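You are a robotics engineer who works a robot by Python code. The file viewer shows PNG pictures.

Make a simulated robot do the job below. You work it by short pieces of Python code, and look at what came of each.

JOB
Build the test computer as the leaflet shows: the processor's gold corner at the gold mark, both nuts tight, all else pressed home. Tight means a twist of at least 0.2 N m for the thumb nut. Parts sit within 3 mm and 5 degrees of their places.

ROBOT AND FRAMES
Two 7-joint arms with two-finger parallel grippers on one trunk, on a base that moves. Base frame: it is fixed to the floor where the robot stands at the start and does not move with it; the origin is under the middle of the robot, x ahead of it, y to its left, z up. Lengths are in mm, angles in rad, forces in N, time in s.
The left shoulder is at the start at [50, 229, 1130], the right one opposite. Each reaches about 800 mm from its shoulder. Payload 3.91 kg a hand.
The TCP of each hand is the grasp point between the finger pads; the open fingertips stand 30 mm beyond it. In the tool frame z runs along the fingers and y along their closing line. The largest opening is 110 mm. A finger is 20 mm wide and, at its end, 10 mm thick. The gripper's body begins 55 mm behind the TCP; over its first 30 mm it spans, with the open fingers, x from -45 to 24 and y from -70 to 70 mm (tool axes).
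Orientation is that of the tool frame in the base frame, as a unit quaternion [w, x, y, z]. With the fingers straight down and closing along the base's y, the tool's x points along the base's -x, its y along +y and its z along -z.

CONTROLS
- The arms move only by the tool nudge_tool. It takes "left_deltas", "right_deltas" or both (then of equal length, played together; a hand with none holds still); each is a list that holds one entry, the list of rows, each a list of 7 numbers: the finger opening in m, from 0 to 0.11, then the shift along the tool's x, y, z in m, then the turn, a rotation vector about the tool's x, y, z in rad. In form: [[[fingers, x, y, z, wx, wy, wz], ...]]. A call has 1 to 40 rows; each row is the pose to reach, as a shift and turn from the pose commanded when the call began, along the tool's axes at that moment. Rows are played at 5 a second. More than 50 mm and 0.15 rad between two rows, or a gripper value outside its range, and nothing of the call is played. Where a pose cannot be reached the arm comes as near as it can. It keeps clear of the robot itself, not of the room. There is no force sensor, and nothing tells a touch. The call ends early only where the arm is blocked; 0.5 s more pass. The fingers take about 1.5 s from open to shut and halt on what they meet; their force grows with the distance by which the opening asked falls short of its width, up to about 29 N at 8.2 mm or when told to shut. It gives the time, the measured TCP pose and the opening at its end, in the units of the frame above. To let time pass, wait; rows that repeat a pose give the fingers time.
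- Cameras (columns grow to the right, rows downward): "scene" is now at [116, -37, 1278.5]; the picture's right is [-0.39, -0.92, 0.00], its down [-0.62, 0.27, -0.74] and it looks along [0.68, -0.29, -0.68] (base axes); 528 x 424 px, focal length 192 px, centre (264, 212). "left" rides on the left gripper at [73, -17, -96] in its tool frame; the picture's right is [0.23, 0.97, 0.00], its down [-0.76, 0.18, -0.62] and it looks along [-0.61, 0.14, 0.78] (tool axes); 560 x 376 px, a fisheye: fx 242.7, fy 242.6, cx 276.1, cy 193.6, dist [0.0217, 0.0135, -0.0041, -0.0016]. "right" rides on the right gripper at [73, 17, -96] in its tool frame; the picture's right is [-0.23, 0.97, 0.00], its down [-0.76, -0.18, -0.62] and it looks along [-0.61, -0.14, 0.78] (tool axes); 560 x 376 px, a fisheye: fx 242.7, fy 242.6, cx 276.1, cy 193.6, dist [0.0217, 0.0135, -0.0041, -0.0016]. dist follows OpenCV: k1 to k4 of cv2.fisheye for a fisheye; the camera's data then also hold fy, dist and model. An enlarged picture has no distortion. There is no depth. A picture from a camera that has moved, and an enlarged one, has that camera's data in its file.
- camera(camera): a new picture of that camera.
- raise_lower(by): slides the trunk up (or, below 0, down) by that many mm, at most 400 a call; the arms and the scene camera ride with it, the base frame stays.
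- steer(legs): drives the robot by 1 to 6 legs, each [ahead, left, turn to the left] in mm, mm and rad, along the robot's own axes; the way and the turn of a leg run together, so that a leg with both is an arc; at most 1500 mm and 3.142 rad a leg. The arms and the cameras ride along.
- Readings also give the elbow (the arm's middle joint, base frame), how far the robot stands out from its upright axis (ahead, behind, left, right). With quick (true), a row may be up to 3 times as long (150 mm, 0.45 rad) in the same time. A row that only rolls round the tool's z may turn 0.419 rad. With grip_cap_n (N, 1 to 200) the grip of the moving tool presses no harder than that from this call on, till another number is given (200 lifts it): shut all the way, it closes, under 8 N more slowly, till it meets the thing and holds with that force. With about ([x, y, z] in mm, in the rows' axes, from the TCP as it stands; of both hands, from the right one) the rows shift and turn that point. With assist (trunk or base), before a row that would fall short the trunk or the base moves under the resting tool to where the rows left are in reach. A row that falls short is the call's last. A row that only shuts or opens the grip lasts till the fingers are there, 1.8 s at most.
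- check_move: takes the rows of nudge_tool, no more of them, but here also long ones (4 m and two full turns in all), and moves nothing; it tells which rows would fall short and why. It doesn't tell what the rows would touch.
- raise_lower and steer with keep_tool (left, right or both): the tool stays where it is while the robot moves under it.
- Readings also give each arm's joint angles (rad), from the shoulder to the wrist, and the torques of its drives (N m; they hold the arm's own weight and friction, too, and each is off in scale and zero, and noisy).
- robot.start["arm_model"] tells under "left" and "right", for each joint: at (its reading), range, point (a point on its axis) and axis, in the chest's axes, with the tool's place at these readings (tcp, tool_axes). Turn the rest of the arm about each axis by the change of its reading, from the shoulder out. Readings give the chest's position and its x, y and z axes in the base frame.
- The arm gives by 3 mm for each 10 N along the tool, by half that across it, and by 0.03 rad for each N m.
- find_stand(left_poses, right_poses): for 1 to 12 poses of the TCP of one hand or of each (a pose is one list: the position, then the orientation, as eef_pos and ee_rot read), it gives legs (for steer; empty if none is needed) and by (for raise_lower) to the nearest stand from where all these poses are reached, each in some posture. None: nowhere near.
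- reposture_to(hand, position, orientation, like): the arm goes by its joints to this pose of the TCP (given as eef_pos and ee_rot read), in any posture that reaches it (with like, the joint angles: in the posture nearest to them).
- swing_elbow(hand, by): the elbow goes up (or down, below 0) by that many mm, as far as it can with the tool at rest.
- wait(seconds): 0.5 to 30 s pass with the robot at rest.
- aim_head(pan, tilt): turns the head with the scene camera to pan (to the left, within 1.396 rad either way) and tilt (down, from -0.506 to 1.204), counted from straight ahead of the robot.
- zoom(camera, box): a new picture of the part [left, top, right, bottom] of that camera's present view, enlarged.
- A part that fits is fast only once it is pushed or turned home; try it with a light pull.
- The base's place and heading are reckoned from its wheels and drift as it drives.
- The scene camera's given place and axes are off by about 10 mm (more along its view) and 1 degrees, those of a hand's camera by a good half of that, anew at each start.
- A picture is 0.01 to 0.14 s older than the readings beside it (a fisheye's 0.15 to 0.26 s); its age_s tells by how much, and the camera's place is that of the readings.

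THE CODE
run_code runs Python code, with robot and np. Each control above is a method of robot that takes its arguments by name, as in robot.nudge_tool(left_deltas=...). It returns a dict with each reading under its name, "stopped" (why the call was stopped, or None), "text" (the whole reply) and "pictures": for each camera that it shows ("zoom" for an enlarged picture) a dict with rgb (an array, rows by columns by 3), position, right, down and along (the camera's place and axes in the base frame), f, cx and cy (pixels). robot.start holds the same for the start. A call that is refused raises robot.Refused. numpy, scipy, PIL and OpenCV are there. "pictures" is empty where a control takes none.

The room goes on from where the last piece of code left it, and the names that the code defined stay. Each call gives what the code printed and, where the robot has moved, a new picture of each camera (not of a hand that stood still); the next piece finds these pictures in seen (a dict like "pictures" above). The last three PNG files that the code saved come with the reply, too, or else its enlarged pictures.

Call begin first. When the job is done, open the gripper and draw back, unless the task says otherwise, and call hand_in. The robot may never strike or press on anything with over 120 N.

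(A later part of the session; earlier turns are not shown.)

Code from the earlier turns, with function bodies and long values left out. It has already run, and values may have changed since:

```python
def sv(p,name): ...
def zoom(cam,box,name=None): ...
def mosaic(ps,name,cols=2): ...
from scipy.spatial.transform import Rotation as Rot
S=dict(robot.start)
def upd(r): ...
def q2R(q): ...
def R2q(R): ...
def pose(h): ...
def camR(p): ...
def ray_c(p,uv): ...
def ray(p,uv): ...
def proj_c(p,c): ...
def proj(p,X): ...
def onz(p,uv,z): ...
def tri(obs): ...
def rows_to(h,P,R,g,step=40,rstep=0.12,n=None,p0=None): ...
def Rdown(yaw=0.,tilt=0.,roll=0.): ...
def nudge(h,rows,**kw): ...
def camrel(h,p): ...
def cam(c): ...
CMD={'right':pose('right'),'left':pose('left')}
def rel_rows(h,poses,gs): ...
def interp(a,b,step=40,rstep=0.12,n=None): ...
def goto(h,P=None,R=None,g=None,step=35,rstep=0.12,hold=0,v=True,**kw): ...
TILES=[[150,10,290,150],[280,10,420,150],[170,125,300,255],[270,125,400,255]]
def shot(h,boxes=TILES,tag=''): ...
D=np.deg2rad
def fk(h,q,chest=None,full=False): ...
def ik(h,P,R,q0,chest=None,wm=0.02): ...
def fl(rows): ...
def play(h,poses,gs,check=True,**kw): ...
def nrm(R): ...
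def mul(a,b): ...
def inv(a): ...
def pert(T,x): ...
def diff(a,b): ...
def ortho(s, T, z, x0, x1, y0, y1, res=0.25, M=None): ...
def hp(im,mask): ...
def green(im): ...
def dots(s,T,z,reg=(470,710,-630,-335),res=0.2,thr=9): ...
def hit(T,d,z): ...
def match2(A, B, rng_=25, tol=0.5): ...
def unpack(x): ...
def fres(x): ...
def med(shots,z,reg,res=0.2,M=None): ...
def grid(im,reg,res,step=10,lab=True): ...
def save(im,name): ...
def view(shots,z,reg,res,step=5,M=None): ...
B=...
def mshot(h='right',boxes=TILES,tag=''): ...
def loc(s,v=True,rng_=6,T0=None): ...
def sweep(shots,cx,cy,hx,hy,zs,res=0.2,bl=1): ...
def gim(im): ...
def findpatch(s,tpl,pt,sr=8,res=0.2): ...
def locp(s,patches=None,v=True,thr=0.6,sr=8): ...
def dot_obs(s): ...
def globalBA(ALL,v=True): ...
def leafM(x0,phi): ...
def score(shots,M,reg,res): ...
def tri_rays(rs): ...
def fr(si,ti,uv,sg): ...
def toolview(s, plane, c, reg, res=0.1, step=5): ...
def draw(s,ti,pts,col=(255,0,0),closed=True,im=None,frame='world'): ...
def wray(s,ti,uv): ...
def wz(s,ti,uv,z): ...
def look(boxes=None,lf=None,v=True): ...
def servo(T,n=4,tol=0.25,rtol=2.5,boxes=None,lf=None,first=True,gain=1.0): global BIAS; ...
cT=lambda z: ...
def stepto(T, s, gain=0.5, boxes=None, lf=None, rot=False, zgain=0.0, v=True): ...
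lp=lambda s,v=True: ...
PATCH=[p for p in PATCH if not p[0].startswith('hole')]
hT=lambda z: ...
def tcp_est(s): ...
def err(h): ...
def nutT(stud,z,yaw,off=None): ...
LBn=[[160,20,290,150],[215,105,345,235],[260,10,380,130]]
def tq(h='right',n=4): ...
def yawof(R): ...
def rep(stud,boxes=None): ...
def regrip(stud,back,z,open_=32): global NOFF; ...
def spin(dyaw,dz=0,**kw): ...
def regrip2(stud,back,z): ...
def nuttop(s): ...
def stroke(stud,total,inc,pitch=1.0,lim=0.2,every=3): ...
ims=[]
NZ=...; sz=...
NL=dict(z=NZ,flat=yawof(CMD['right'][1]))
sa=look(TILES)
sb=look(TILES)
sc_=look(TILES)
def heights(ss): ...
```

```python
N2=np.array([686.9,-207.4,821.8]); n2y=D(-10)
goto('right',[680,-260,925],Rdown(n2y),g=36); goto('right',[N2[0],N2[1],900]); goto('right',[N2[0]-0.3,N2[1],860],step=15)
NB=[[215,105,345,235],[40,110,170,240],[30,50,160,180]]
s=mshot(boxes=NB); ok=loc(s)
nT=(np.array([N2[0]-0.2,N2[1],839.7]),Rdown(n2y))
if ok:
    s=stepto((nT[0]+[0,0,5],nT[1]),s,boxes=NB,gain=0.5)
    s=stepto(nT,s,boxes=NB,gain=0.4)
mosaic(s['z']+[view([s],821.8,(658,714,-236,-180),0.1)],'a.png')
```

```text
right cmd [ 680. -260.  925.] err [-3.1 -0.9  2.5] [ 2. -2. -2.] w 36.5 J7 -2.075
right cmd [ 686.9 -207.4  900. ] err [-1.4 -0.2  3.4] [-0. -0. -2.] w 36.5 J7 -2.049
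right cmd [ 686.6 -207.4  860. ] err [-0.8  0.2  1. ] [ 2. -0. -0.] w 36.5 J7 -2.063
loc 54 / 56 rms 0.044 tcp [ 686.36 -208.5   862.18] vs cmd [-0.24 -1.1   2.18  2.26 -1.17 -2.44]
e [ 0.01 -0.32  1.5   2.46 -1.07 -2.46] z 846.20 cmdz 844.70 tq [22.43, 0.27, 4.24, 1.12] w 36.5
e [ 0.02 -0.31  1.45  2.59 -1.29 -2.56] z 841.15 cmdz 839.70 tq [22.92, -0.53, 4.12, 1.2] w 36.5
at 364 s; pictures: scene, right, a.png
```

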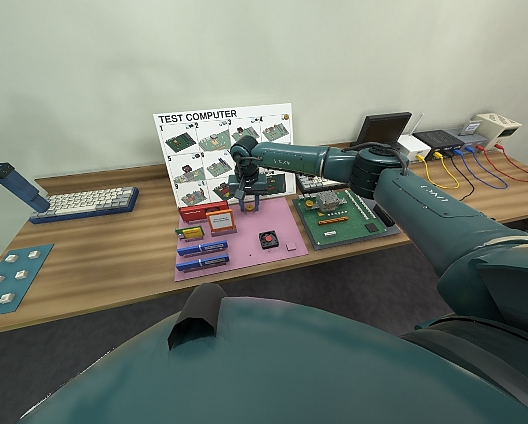

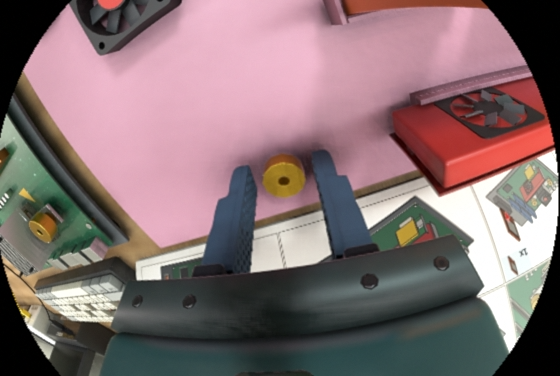

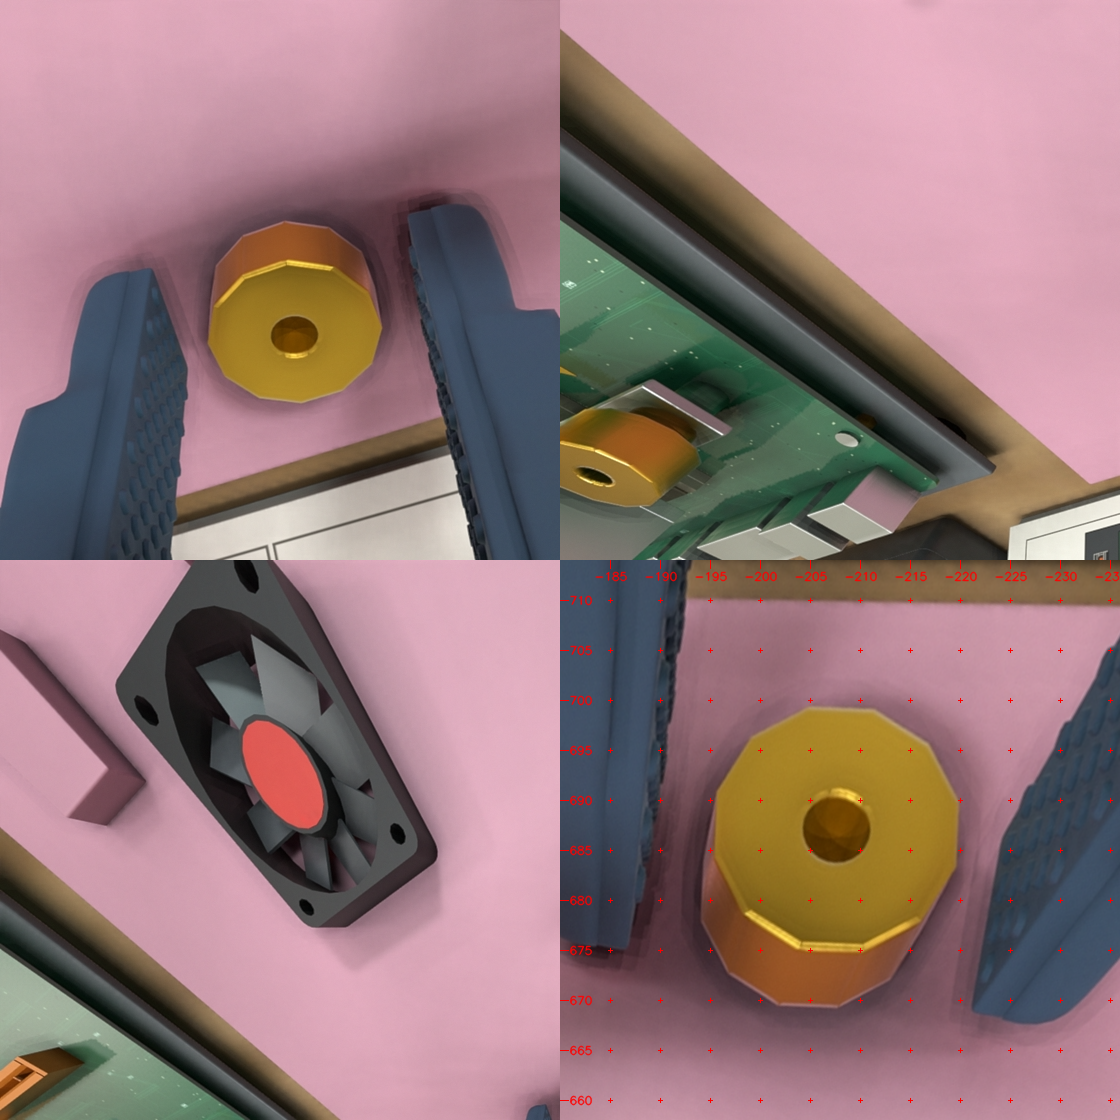

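```python
CMD['right']=pert(CMD['right'],np.array([-0.2,-0.7,1.5,0,0,0]))
goto('right',np.r_[CMD['right'][0][:2],839.7])
goto('right',g=10,hold=6)
g0=look(NB); print(g0['w']); zn=g0['tcp'][0][2]-821.8
goto('right',CMD['right'][0]+[0,0,20],step=8)
s=mshot(boxes=NB[:1]); print(s['w'],zn)
mosaic([toolview(g0,'z',zn,(-20,20,-20,20),0.07),toolview(s,'z',zn,(-20,20,-20,20),0.07)],'a.png',2)
```

```text
right cmd [ 686.564 -207.421  839.7  ] err [-0.2  0.  -0.1] [ 2. -2. -0.] w 36.5 J7 -2.073
right cmd [ 686.564 -207.421  839.7  ] err [-0.2  0.  -0.4] [ 4. -2. -0.] w 24.0 J7 -2.073
loc 43 / 47 rms 0.030 tcp [ 686.91 -207.73  839.88] vs cmd [ 0.34 -0.31  0.18  2.62 -1.34 -2.94]
24.0
right cmd [ 686.564 -207.421  859.7  ] err [ 0.2  0.2 -1.1] [ 2. -2. -2.] w 24.0 J7 -2.066
24.0 18.07685691581628
at 368 s; pictures: scene, right, a.png
```

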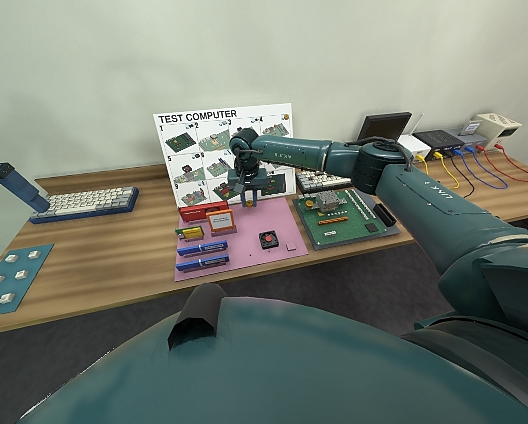

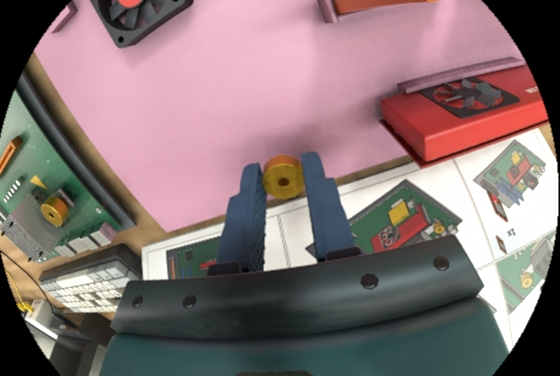

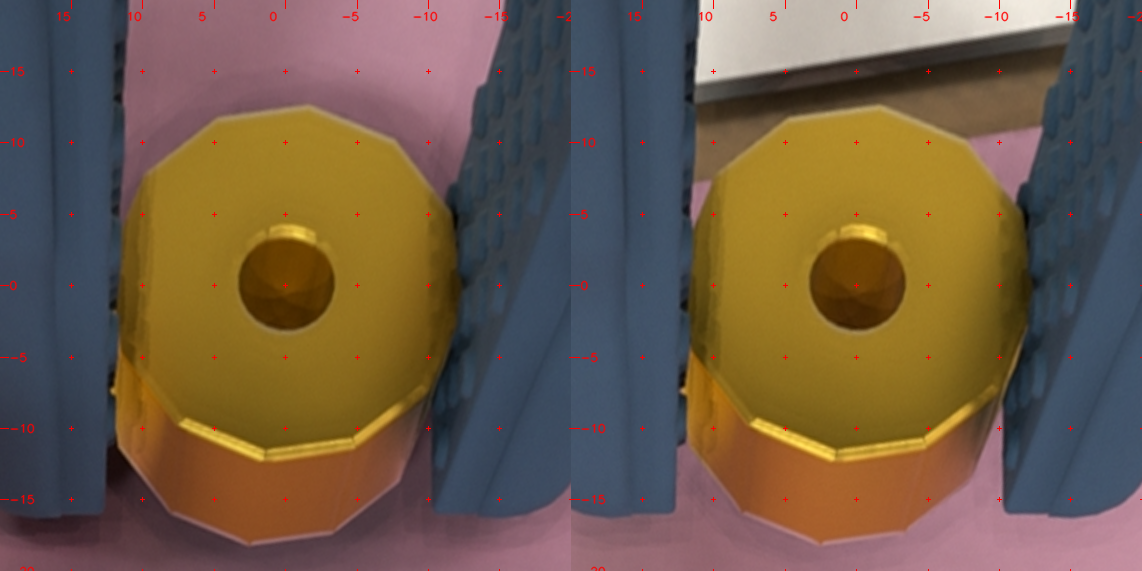

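```python
NOFF=np.array([0.0,-0.1,0]); yaw=D(0)
goto('right',CMD['right'][0]+[0,0,65],step=20)
goto('right',*nutT('studR',925,yaw))
goto('right',*nutT('studR',889,yaw),step=12)
s=look()
s=stepto(nutT('studR',885,yaw),s)
s=stepto(nutT('studR',883,yaw),s)
for z in (880.5,878,875.5,873.5,871.5,870):
    e=diff(s['tcp'],nutT('studR',z,yaw))
    if z>879 and np.abs(e[:2]).max()>0.6: s=stepto(nutT('studR',882.5,yaw),s)
    s=stepto(nutT('studR',z,yaw),s,gain=0.3,boxes=LBn)
    if s['tcp'][0][2]-z>1.2: break
mosaic([s['z'][1],toolview(s,'z',zn,(-20,20,-20,20),0.07)],'a.png',2)
```

```text
right cmd [ 686.564 -207.421  924.7  ] err [-2.1  1.6  0.8] [ 4. -2. -0.] w 24.0 J7 -2.04
right cmd [ 631.777 -520.679  925.   ] err [-0.4 -0.4  0.1] [ 4.  6. -0.] w 24.0 J7 -2.733
right cmd [ 631.777 -520.679  889.   ] err [-0.9 -0.6  0.3] [-0. -2. -0.] w 24.0 J7 -2.733
loc 95 / 100 rms 0.022 tcp [ 631.54 -521.67  888.96] vs cmd [-0.24 -0.99 -0.04  0.26 -1.5  -4.03]
e [ 0.05  0.04 -0.16  0.49 -1.43 -4.1 ] z 884.84 cmdz 885.00 tq [17.49, 1.21, 4.83, 0.63] w 24.0
e [ 0.06  0.07  0.65  0.43 -1.5  -4.04] z 883.65 cmdz 883.00 tq [17.17, 1.07, 4.77, 0.55] w 24.0
e [ 0.25  0.98  0.11 -0.28 -1.34 -4.12] z 880.61 cmdz 880.50 tq [16.77, 1.51, 4.95, 0.84] w 24.0
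e [-0.01  0.04 -0.14  0.22 -1.53 -4.25] z 877.86 cmdz 878.00 tq [17.1, 0.9, 4.6, 0.6] w 24.0
e [ 0.01  0.16  0.14  0.31 -1.38 -4.04] z 875.64 cmdz 875.50 tq [16.93, 1.28, 4.78, 0.9] w 24.0
e [ 0.    0.17 -0.08  0.43 -1.46 -4.09] z 873.42 cmdz 873.50 tq [17.3, 1.31, 4.73, 0.43] w 24.0
e [-0.15 -0.14  0.15  2.26 -1.59 -3.5 ] z 871.65 cmdz 871.50 tq [16.71, 2.27, 4.3, 0.2] w 24.0
e [-0.17 -0.12  1.65  2.24 -2.29 -3.74] z 871.65 cmdz 870.00 tq [14.56, 1.79, 3.56, 0.33] w 24.0
at 381 s; pictures: scene, right, a.png
```

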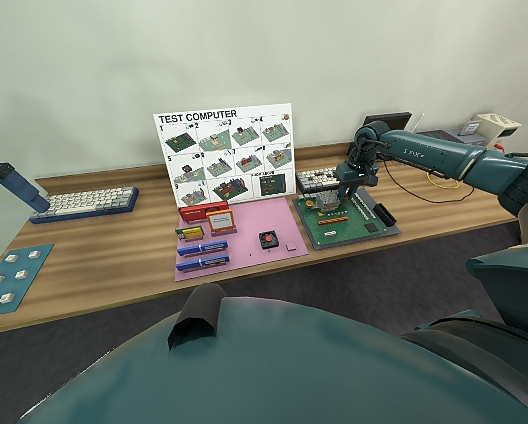

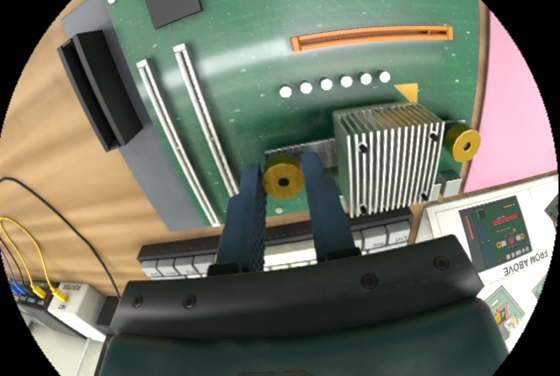

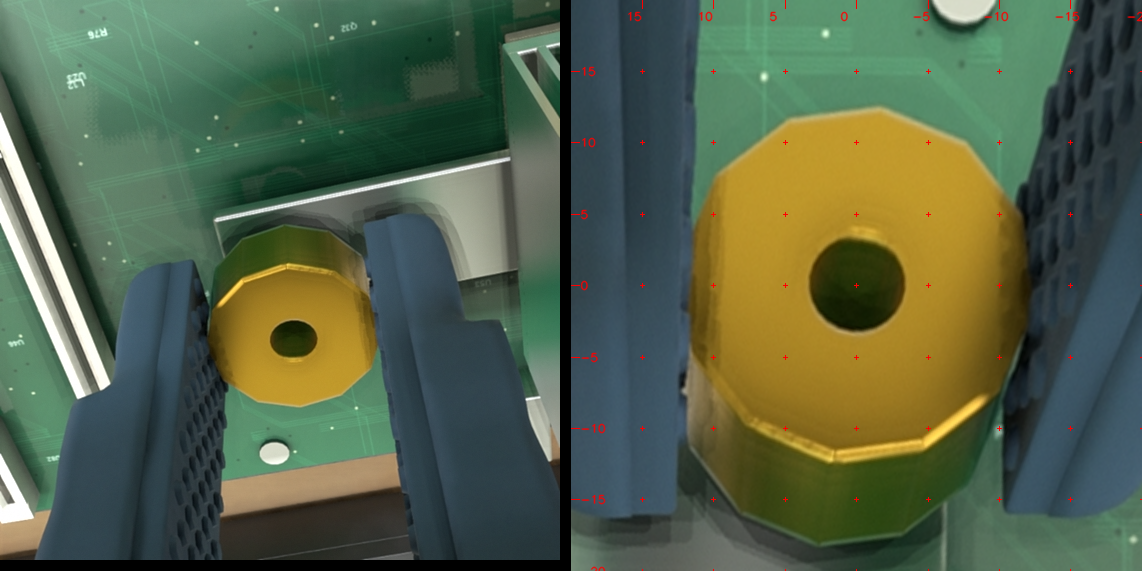

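```python
NZ=871.65-zn
for k in range(3):
    spin(D(-105),-0.29); s=rep('studR')
NZ=s['tcp'][0][2]-zn; print(NZ); ims=[nuttop(s)]
goto('right',np.r_[CMD['right'][0][:2],870.3],v=False)
goto('right',g=32,hold=2,v=False); NOFF=np.zeros(3)
s=regrip2('studR',D(300),869.6); ims.append(nuttop(s))
mosaic(ims,'a.png',2)
```

```text
fix yaw -105.0 lag 0.8 mrad axis off [-0.11  0.03] z 871.31 cmd 869.71 J7 -0.91 tq7 0.06 tq1 16.39 w 24.0
fix yaw 149.9 lag -1.4 mrad axis off [0.11 0.06] z 871.03 cmd 869.42 J7 0.92 tq7 0.05 tq1 14.85 w 24.0
fix yaw 44.7 lag -4.8 mrad axis off [-0.03 -0.1 ] z 870.70 cmd 869.13 J7 2.76 tq7 0.05 tq1 14.29 w 23.9
852.6231071262205
fix yaw -15.3 lag -4.8 mrad axis off [ 0.07 -0.04] z 870.21 cmd 870.30 J7 -2.47 tq7 0.01 tq1 17.04 w 23.7
at 400 s; pictures: scene, right, a.png
```

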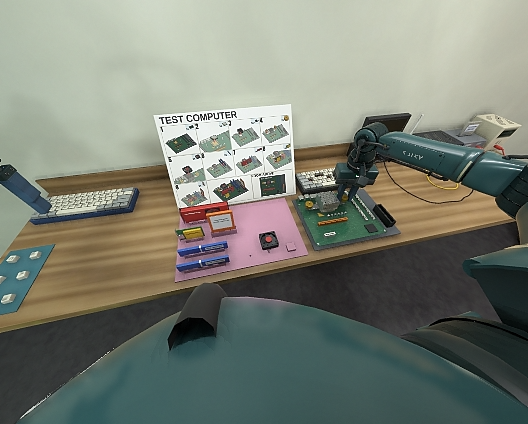

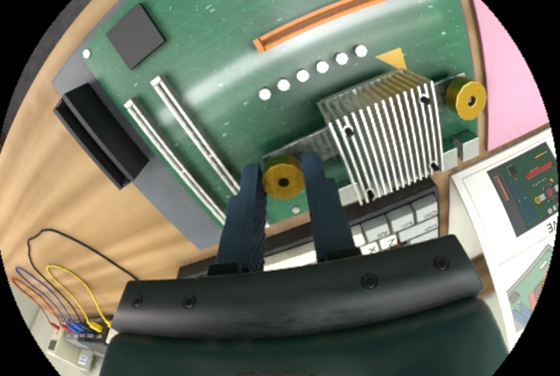

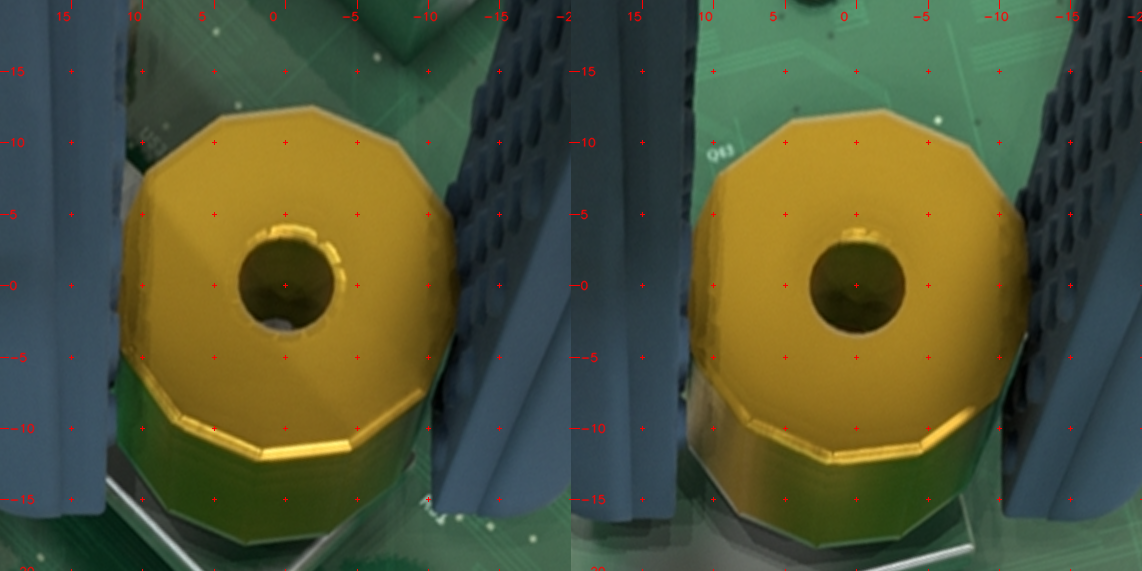

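```python
goto('right',np.r_[CMD['right'][0][:2],869.3],g=32,hold=2,v=False)
s=regrip2('studR',D(-15),869.3); ims=[]
ok,dn=stroke('studR',285,47.5,lim=0.17); s=rep('studR'); NZ-=dn/360; ims.append(nuttop(s))
for k in range(2):
    if not ok: break
    goto('right',g=32,hold=2,v=False); s=regrip2('studR',D(315),CMD['right'][0][2])
    ok,dn=stroke('studR',315,22.5,lim=0.17); s=rep('studR'); NZ-=dn/360; ims.append(nuttop(s))
print(NZ,ok); mosaic(ims,'a.png',3)
```

```text
fix yaw -30.0 lag 0.0 mrad axis off [ 0.08 -0.09] z 869.14 cmd 869.30 J7 -2.22 tq7 0.05 tq1 16.97 w 22.2
torques [0.07, 0.07, 0.12, 0.01, 0.05, 0.03]
fix yaw 44.7 lag -4.8 mrad axis off [0.04 0.09] z 868.34 cmd 868.51 J7 2.76 tq7 -0.01 tq1 16.56 w 22.2
fix yaw 0.1 lag 1.9 mrad axis off [-0.21  0.  ] z 868.33 cmd 868.51 J7 -2.74 tq7 0.02 tq1 16.86 w 22.1
torques [0.04, 0.04, 0.07, 0.07, 0.04, 0.07, 0.06, 0.08, 0.02, 0.01, 0.03, 0.06, 0.06, 0.04]
fix yaw 44.8 lag -3.8 mrad axis off [-0.17 -0.13] z 867.46 cmd 867.63 J7 2.76 tq7 0.0 tq1 15.49 w 22.1
fix yaw 0.0 lag 0.8 mrad axis off [ 0.13 -0.06] z 867.44 cmd 867.63 J7 -2.74 tq7 0.04 tq1 17.02 w 22.2
torques [0.02, 0.06, 0.04, 0.08, 0.1, 0.07, 0.09, 0.11, 0.16, 0.16, 0.19, 0.19, 0.18, 0.21]
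fix yaw 45.1 lag 1.3 mrad axis off [0.02 0.22] z 866.65 cmd 866.76 J7 2.75 tq7 0.09 tq1 15.07 w 22.1
850.0814404595538 True
at 461 s; pictures: scene, right, a.png
```

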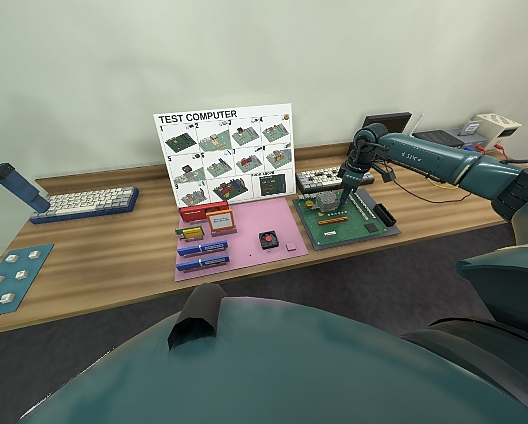

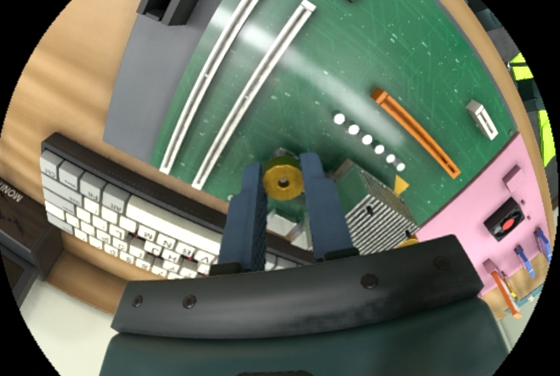

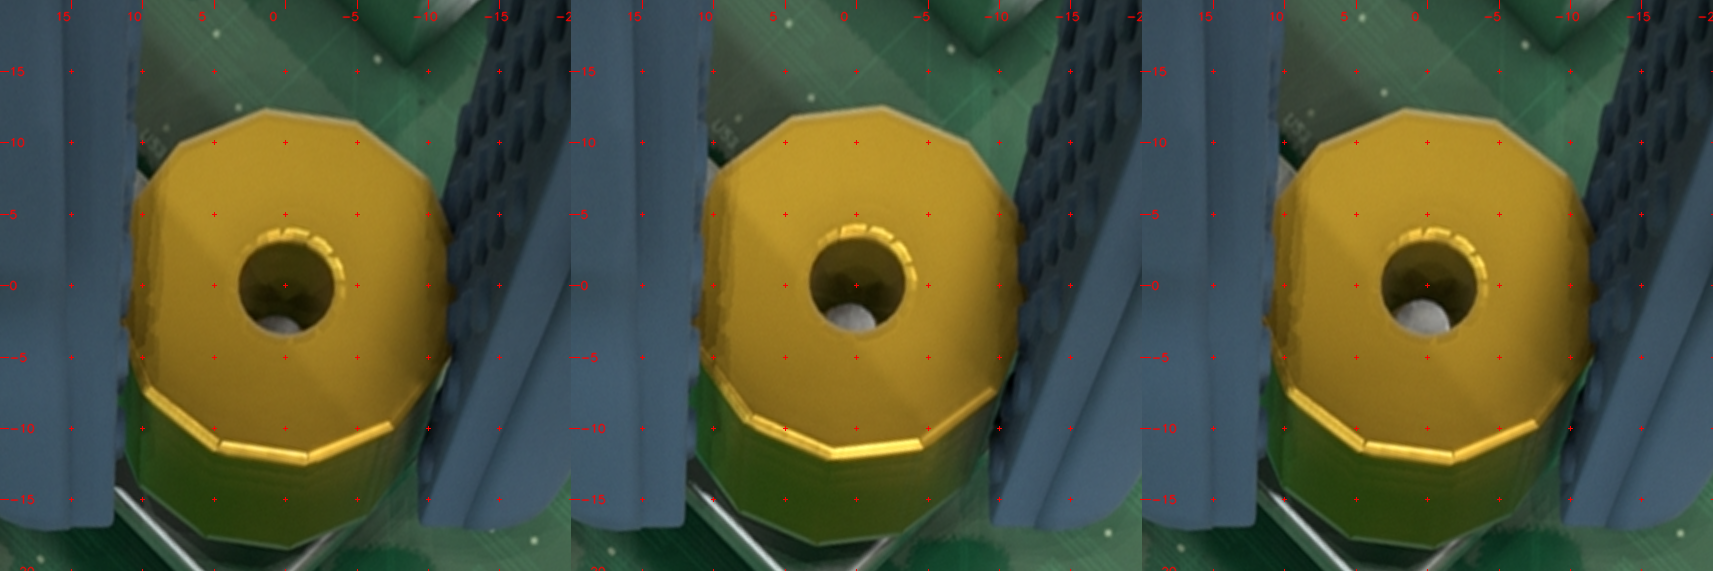

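```python
def tighten(stud,total,inc=15,target=0.40):
    done=0; T=[]
    while done<total-1e-6:
        spin(D(-inc),-inc/360); done+=inc; T.append(S['right_joint torques'][6])
        if len(T)>=3 and np.mean(T[-3:])>=target or T[-1]>target+0.12: print('torques',T,'after',done,'w',S['right_gripper_width']); return True,done
    print('torques',T,'w',S['right_gripper_width']); return False,done
goto('right',g=32,hold=2,v=False); s=regrip2('studR',D(315),866.9); ims=[nuttop(s)]
ok,dn=tighten('studR',315); s=rep('studR'); NZ-=dn/360; ims.append(nuttop(s)); print(NZ,ok)
mosaic(ims,'a.png',2)
```

```text
fix yaw 0.0 lag 0.8 mrad axis off [0.45 0.02] z 865.75 cmd 866.90 J7 -2.74 tq7 0.06 tq1 17.23 w 22.3
torques [0.27, 0.26, 0.25, 0.29, 0.34, 0.32, 0.32, 0.31, 0.31, 0.35, 0.27, 0.11, 0.27, 0.36, 0.33, 0.4, 0.32, 0.14, 0.11, 0.31, 0.24] w 23.8
fix yaw 45.3 lag 4.4 mrad axis off [-0.01  0.01] z 866.44 cmd 866.03 J7 2.75 tq7 0.29 tq1 19.34 w 23.8
849.2064404595538 False
at 486 s; pictures: scene, a.png
```

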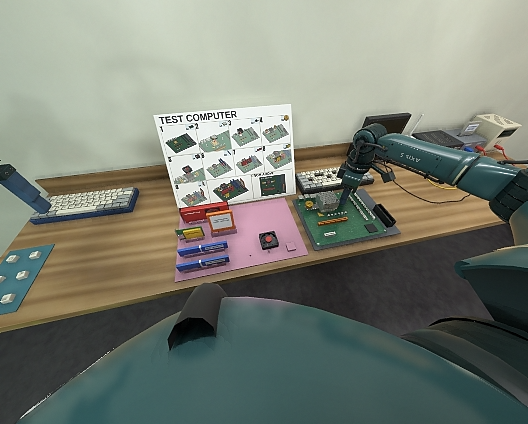

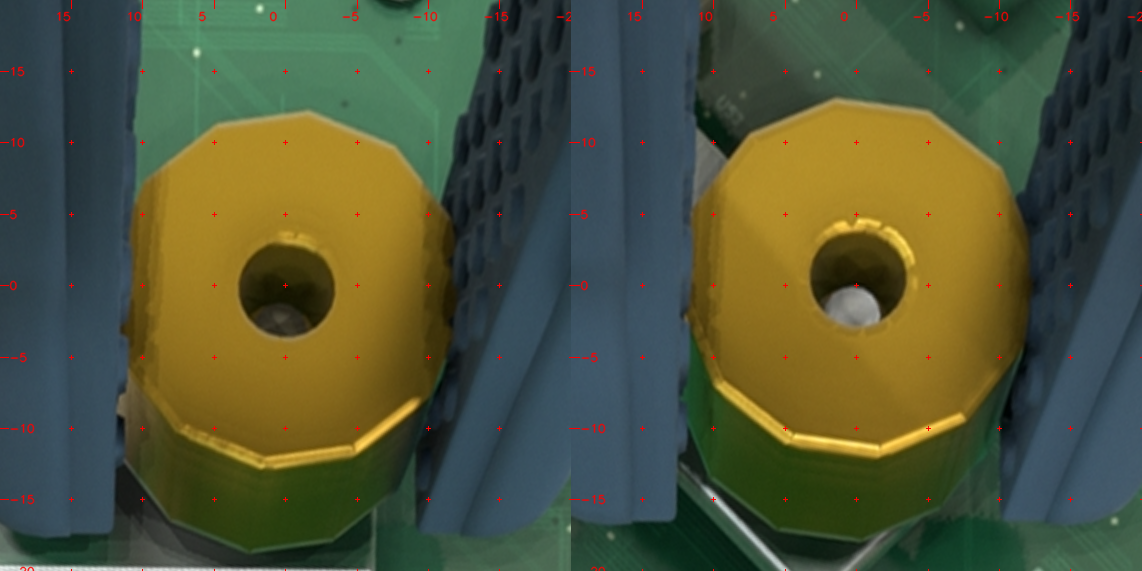

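```python
NRz=850.2
goto('right',g=32,hold=2,v=False)
goto('right',CMD['right'][0]+[0,0,50],step=15)
spin(D(315),rstep=0.3)
goto('right',np.r_[B['studL'][:2],916],Rdown(D(15)))
goto('right',np.r_[B['studL'][:2],885],step=12)
s=look(LBn); T=(np.r_[B['studL'][:2],868],Rdown(D(15))); s=stepto(T,s,boxes=LBn)
T=(np.r_[B['studL'][:2],865.3],Rdown(D(15))); s=stepto(T,s,boxes=LBn)
NZ=NL['z']
goto('right',g=0,hold=3,v=False); s=rep('studL'); ims=[nuttop(s)]
for k in range(4):
    ok,dn=tighten('studL',45,7.5,target=0.5); s=rep('studL'); ims.append(nuttop(s))
mosaic(ims,'a.png',3)
```

```text
right cmd [ 632.352 -520.507  916.025] err [-0.3 -0.7  1.7] [-4.  5. -0.] w 31.9 J7 2.761
right cmd [ 633.894 -396.796  916.   ] err [-1.   2.1 -0.3] [-2. -2. -4.] w 31.9 J7 -2.655
right cmd [ 633.894 -396.796  885.   ] err [-1.1 -0.8 -0.8] [-2. -2. -4.] w 31.9 J7 -2.663
loc 70 / 72 rms 0.017 tcp [ 633.55 -397.48  884.16] vs cmd [-0.34 -0.68 -0.84 -1.08 -2.47 -5.73]
e [-0.08  0.33 -0.54 -0.84 -2.36 -5.92] z 867.46 cmdz 868.00 tq [18.55, 0.58, 4.77, 0.72] w 31.9
e [-0.12  0.49  0.12 -0.8  -2.22 -5.67] z 865.42 cmdz 865.30 tq [18.32, 0.77, 5.01, 0.99] w 31.9
fix yaw 15.3 lag 4.6 mrad axis off [-0.03  0.09] z 865.41 cmd 865.30 J7 -2.68 tq7 0.04 tq1 17.85 w 22.3
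torques [0.31, 0.21, 0.16, 0.08, -0.01, 0.31] w 22.5
fix yaw -29.5 lag 8.9 mrad axis off [ 0.69 -0.28] z 865.26 cmd 865.17 J7 -1.90 tq7 0.25 tq1 17.65 w 22.2
torques [0.29, 0.29, 0.16, 0.11, -0.02, 0.26] w 22.4
fix yaw -74.8 lag 2.9 mrad axis off [ 0.21 -0.58] z 864.98 cmd 865.05 J7 -1.11 tq7 0.29 tq1 19.94 w 22.4
torques [0.3, 0.27, 0.16, 0.13, 0.03, 0.25] w 22.5
fix yaw -119.7 lag 5.9 mrad axis off [0.27 0.31] z 864.96 cmd 864.92 J7 -0.34 tq7 0.26 tq1 19.66 w 22.4
torques [0.34, 0.24, 0.21, 0.09, 0.03, 0.17] w 22.6
fix yaw -164.7 lag 4.9 mrad axis off [0.54 0.12] z 865.27 cmd 864.80 J7 0.45 tq7 0.18 tq1 18.03 w 22.2
at 516 s; pictures: scene, right, a.png
```

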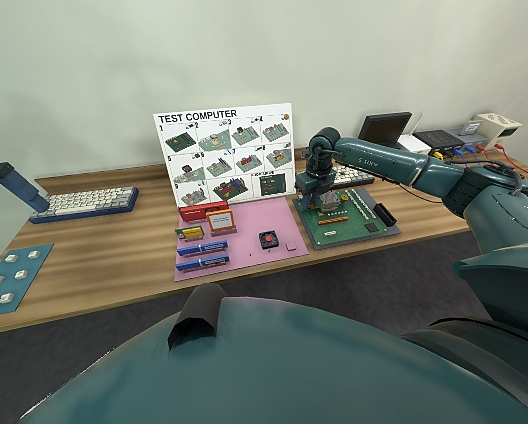

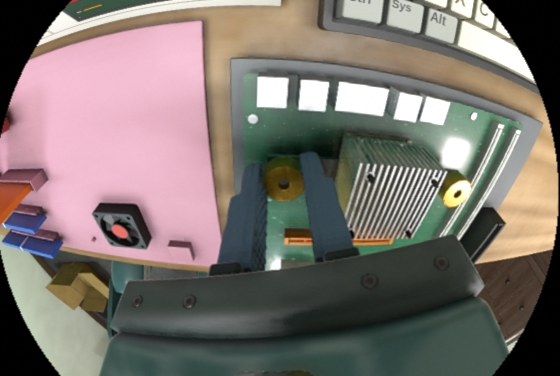

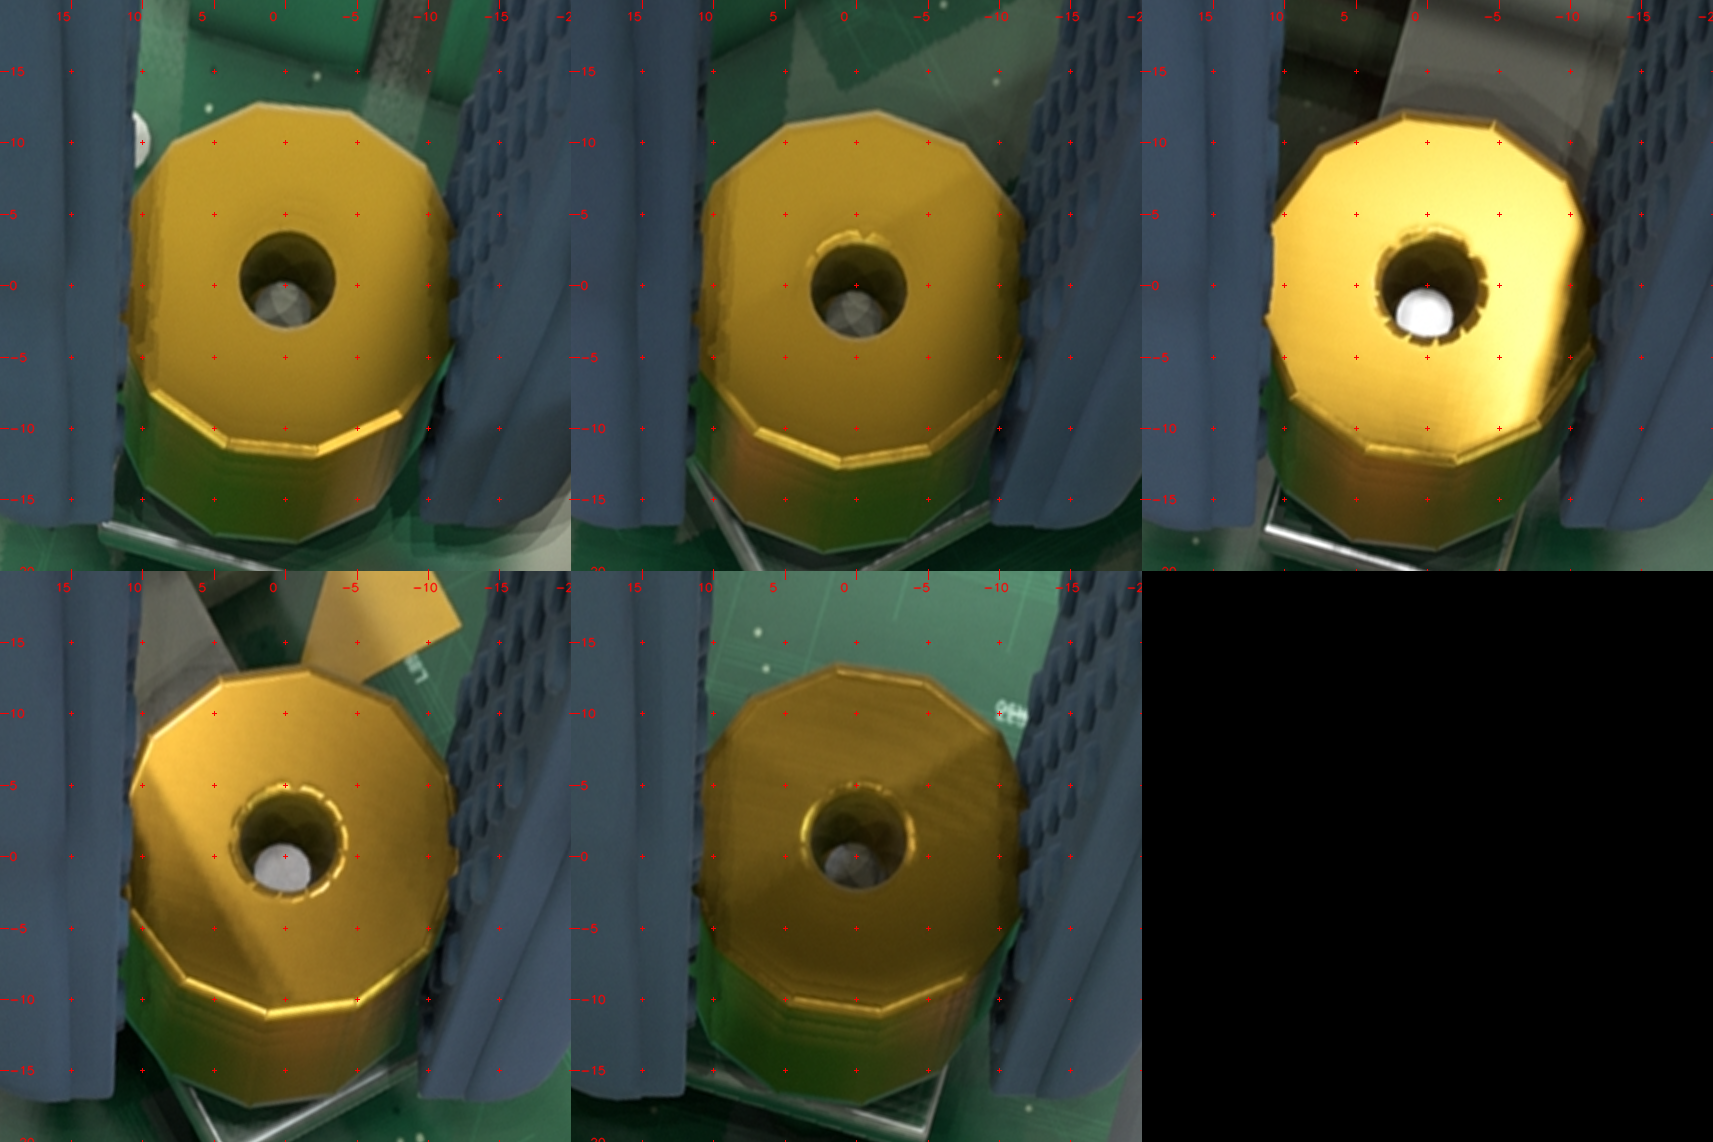

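```python
goto('right',g=33,hold=2,v=False)
goto('right',CMD['right'][0]+[0,0,60],step=15)
goto('right',[600,-455,935],Rdown(D(-180))); sa=look(TILES)
goto('right',[625,-500,935],Rdown(D(-90))); sb=look(TILES)
goto('right',[670,-470,935],Rdown(D(0))); sc_=look(TILES)
ss=[sa,sb,sc_]; heights(ss); print()
for cx,cy in ((652.5,-438.5),(651.8,-478.5),(612.5,-439),(611.8,-479)):
    z,o_=sweep(ss,cx,cy,2,2,np.arange(866,878,.2),res=0.1); print('peg',z,o_.max())
reg=(600,665,-492,-427)
mosaic([view([s],865,reg,0.11) for s in ss],'a.png',3)
```

```text
right cmd [ 634.103 -396.622  924.8  ] err [0.3 0.6 1.2] [-2. -0. -4.] w 33.1 J7 0.473
right cmd [ 600. -455.  935.] err [-1.1  0.5 -0.9] [ 2. -0. -0.] w 33.1 J7 0.651
loc 178 / 179 rms 0.020 tcp [ 599.5  -454.92  934.97] vs cmd [-0.5   0.08 -0.03  1.49 -1.49 -1.08]
right cmd [ 625. -500.  935.] err [ 0.3 -0.6  2.2] [ 1. -1. -2.] w 33.1 J7 -1.091
loc 172 / 173 rms 0.018 tcp [ 624.84 -500.07  935.78] vs cmd [-0.16 -0.07  0.78  1.38 -1.63 -5.57]
right cmd [ 670. -470.  935.] err [ 0.3 -1.4 -0.3] [0. 0. 5.] w 33.1 J7 -2.676
loc 104 / 105 rms 0.020 tcp [ 669.85 -470.59  935.19] vs cmd [-0.15 -0.59  0.19 -0.28 -0.59  0.67]
barL 832.2 0.82 | barR 832.7 0.57 | barR end 832.8 0.01 | topL 864.6 0.91 | topR 864.7 0.78 | topL2 864.3 0.79 | topR2 864.7 0.81 | nutL 846.8 0.59 | nutR 848.9 0.61 | 
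peg 866.0 0.5186891
peg 866.0 0.41676816
peg 866.0 0.4180816
peg 866.0 0.4220016
at 527 s; pictures: scene, right, a.png
```

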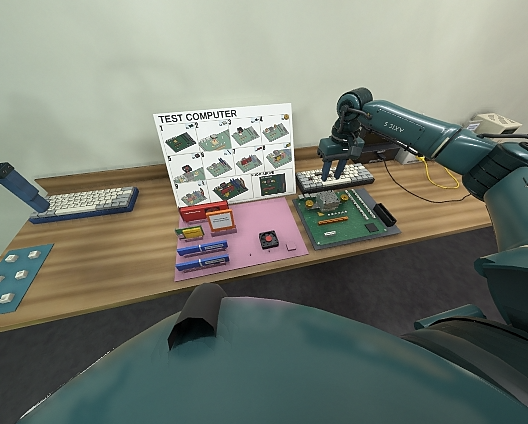

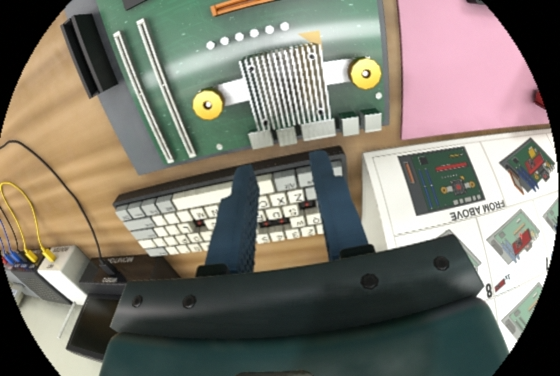

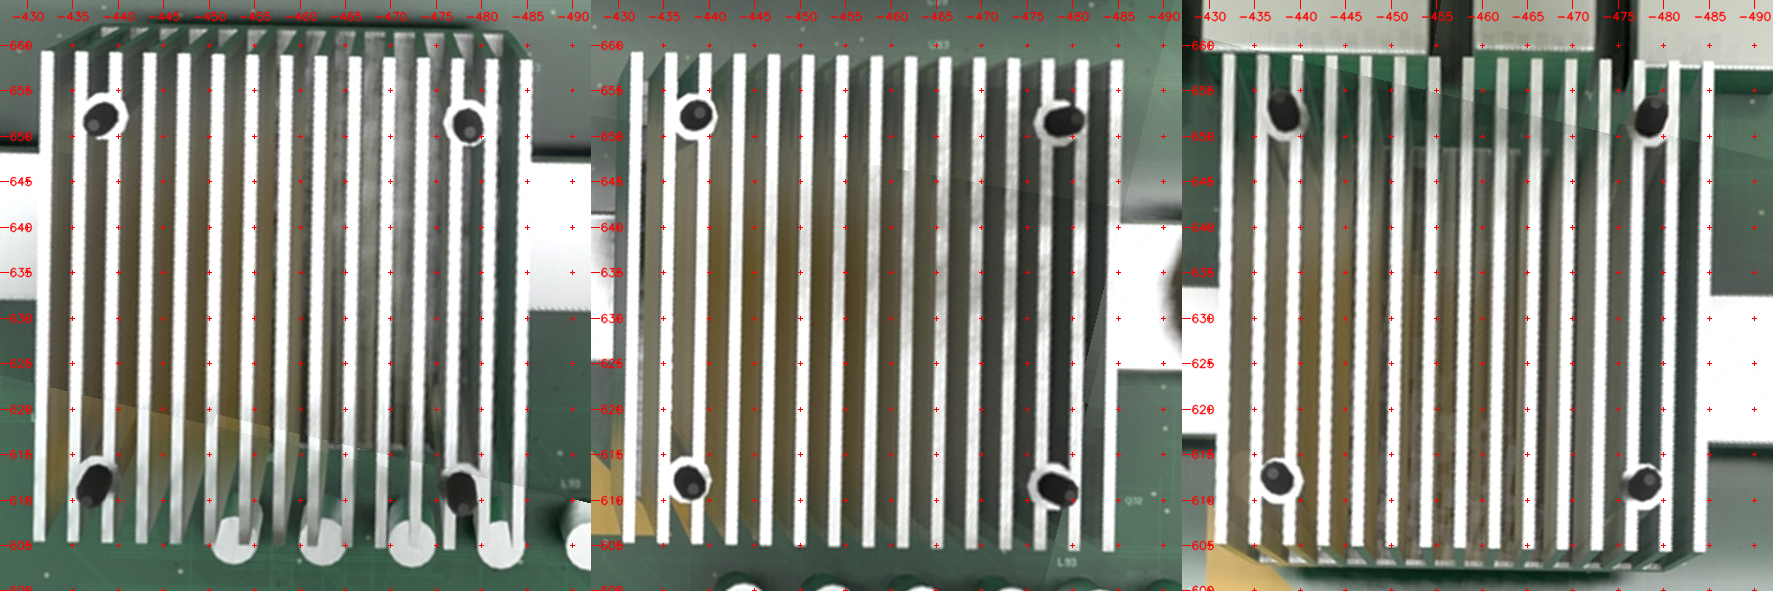

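```python
B['fan']=np.array([631.8,-458.05,864.6])
PATCH=[p for p in PATCH if not p[0].startswith('nut')]
FAN=np.array([551.1,-239.1,820.0]); fy=D(0.6)
goto('right',[FAN[0],FAN[1]-30,930],Rdown(fy),g=62)
goto('right',[FAN[0],FAN[1],900]); goto('right',[FAN[0],FAN[1],865],step=15)
FB=[[215,105,345,235],[130,50,260,180]]
s=look(FB,lp)
fT=lambda z:(np.array([FAN[0],FAN[1],z]),Rdown(fy))
s=stepto(fT(853),s,boxes=FB,lf=lp)
s=stepto(fT(838),s,boxes=FB,lf=lp)
goto('right',g=40,hold=5)
g0=look(FB,lp); zf=g0['tcp'][0][2]-820; print(g0['w'],zf)
goto('right',CMD['right'][0]+[0,0,20],step=8)
s=mshot(boxes=FB[:1]); print(s['w'])
mosaic([toolview(g0,'z',zf,(-30,30,-30,30),0.1),toolview(s,'z',zf,(-30,30,-30,30),0.1)],'a.png',2)
```

```text
right cmd [ 551.1 -269.1  930. ] err [-1.1 -2.2  0.6] [-4.  4. -3.] w 62.4 J7 -1.923
right cmd [ 551.1 -239.1  900. ] err [-0.1 -0.8  1.1] [-4.  6. -3.] w 62.4 J7 -1.874
right cmd [ 551.1 -239.1  865. ] err [-0.2 -1.1  1.7] [-2.  6. -1.] w 62.4 J7 -1.892
locp 4 res [0.03 0.02 0.05 0.04] tcp [ 551.7 -239.8  865.6] vs cmd [ 0.6 -0.7  0.6 -1.9  5.7 -1.3] vs est [ 0.5  0.1 -1.3  0.1 -0.2  1.3]
e [-0.2  -0.41  0.84 -2.02  4.82 -2.32] z 853.84 cmdz 853.00 tq [17.75, 0.08, 4.44, 1.37] w 62.4
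e [-0.04  0.4   0.9  -1.58  5.3  -0.83] z 838.90 cmdz 838.00 tq [18.33, 0.1, 4.46, 1.17] w 62.4
right cmd [ 550.879 -238.553  838.   ] err [-0.7  0.1  2.3] [-2.  6. -3.] w 48.9 J7 -1.901
locp 3 res [0.02 0.05 0.07] tcp [ 551.1 -239.   839. ] vs cmd [ 0.3 -0.5  1.  -1.9  5.3  1.9] vs est [ 0.7 -0.9 -1.5 -0.3 -0.2  4. ]
48.9 18.985731665874482
right cmd [ 550.879 -238.553  858.   ] err [-0.1 -0.2  0.6] [-2.  6. -3.] w 48.9 J7 -1.89
48.9
at 538 s; pictures: scene, right, a.png
```

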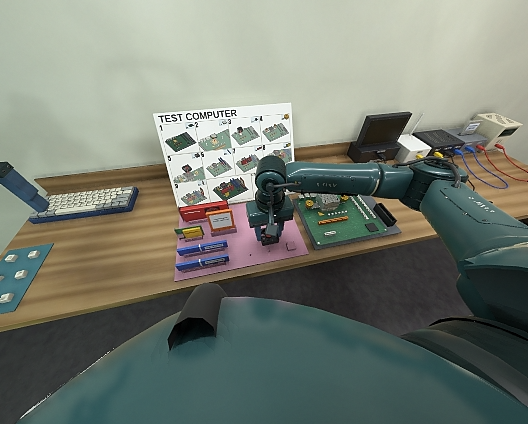

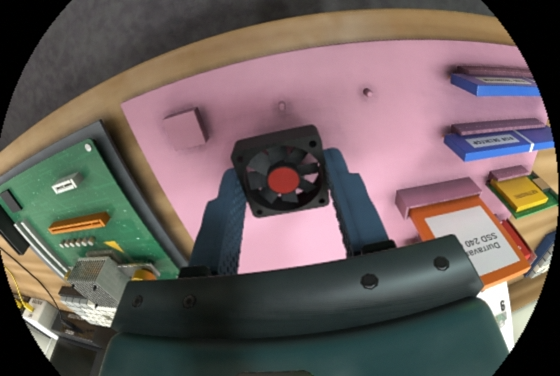

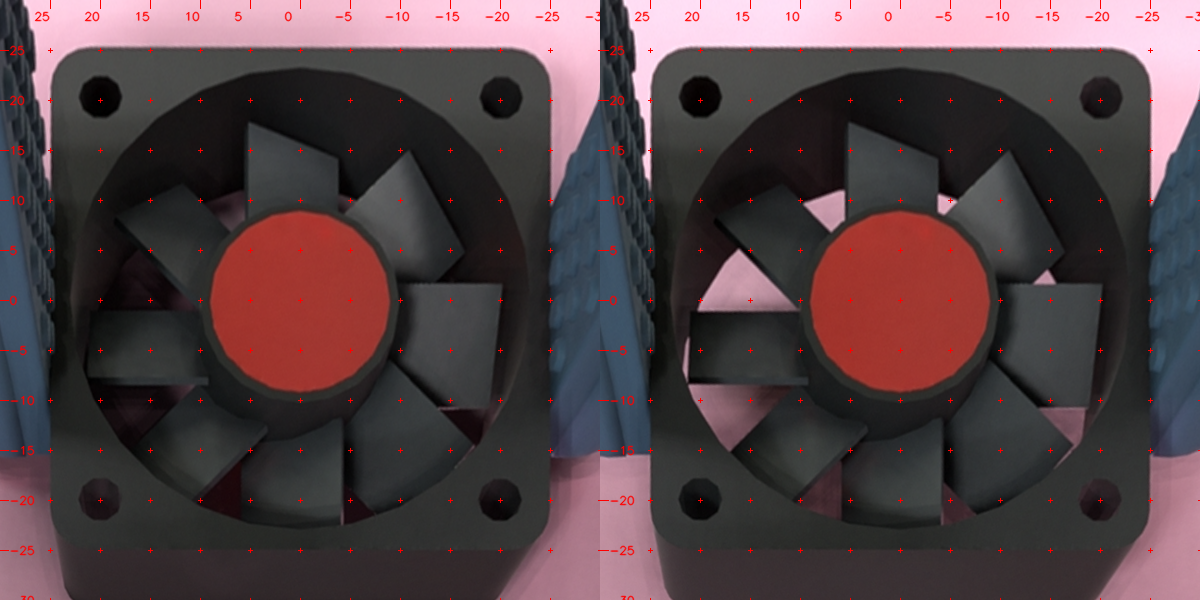

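```python
PATCH=[p for p in PATCH if p[0]=='pad']
fT=lambda z:(np.array([631.8-0.15,-458.05,z]),Rot.from_rotvec([0.002,0.003,0]).as_matrix()@Rdown(D(-1.0)))
goto('right',CMD['right'][0]+[0,0,80],step=20)
goto('right',*fT(935)); goto('right',*fT(914),step=12)
s=look()
s=stepto(fT(909),s,rot=True)
s=stepto(fT(906.5),s)
for i in range(3):
    if np.abs(diff(s['tcp'],fT(906))[:2]).max()>0.4: s=stepto(fT(906.2),s,gain=0.4)
for z in (903.5,901,898.5):
    s=stepto(fT(z),s,gain=0.3)
    if s['tcp'][0][2]-z>1.6: break
mosaic([s['z'][2],toolview(s,'z',zf,(-30,30,-30,30),0.1),zoom('scene',[305,180,350,216])],'a.png',3)
```

```text
right cmd [ 550.879 -238.553  938.   ] err [-0.6  0.1  2.9] [-2.  6. -3.] w 48.9 J7 -1.857
right cmd [ 631.65 -458.05  935.  ] err [-1.9 -1.1  0.8] [ 2. -3.  1.] w 48.9 J7 -2.543
right cmd [ 631.65 -458.05  914.  ] err [-0.8  0.6 -0.6] [-2.  1.  1.] w 48.9 J7 -2.545
loc 123 / 131 rms 0.024 tcp [ 631.08 -458.65  913.44] vs cmd [-0.57 -0.6  -0.56 -3.03  1.78 -0.82]
e [ 0.24  0.32  0.11 -2.98  1.55 -0.93] z 909.11 cmdz 909.00 tq [17.58, 1.34, 5.0, 0.64] w 48.9
e [ 0.25  0.24 -0.53 -3.22  1.51 -1.07] z 905.97 cmdz 906.50 tq [17.57, 1.06, 4.66, 1.1] w 48.9
e [ 0.02 -0.66 -0.18 -3.3   1.67 -1.21] z 903.32 cmdz 903.50 tq [17.75, 0.81, 4.94, 0.85] w 48.9
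e [ 0.06 -0.4   0.16 -2.95  1.41 -0.89] z 901.16 cmdz 901.00 tq [17.06, 1.19, 4.89, 0.57] w 48.9
e [ 0.19  0.17  0.19 -6.66  2.73 -1.01] z 898.69 cmdz 898.50 tq [17.18, 1.89, 5.01, 0.38] w 48.9
at 548 s; pictures: scene, right, a.png
```

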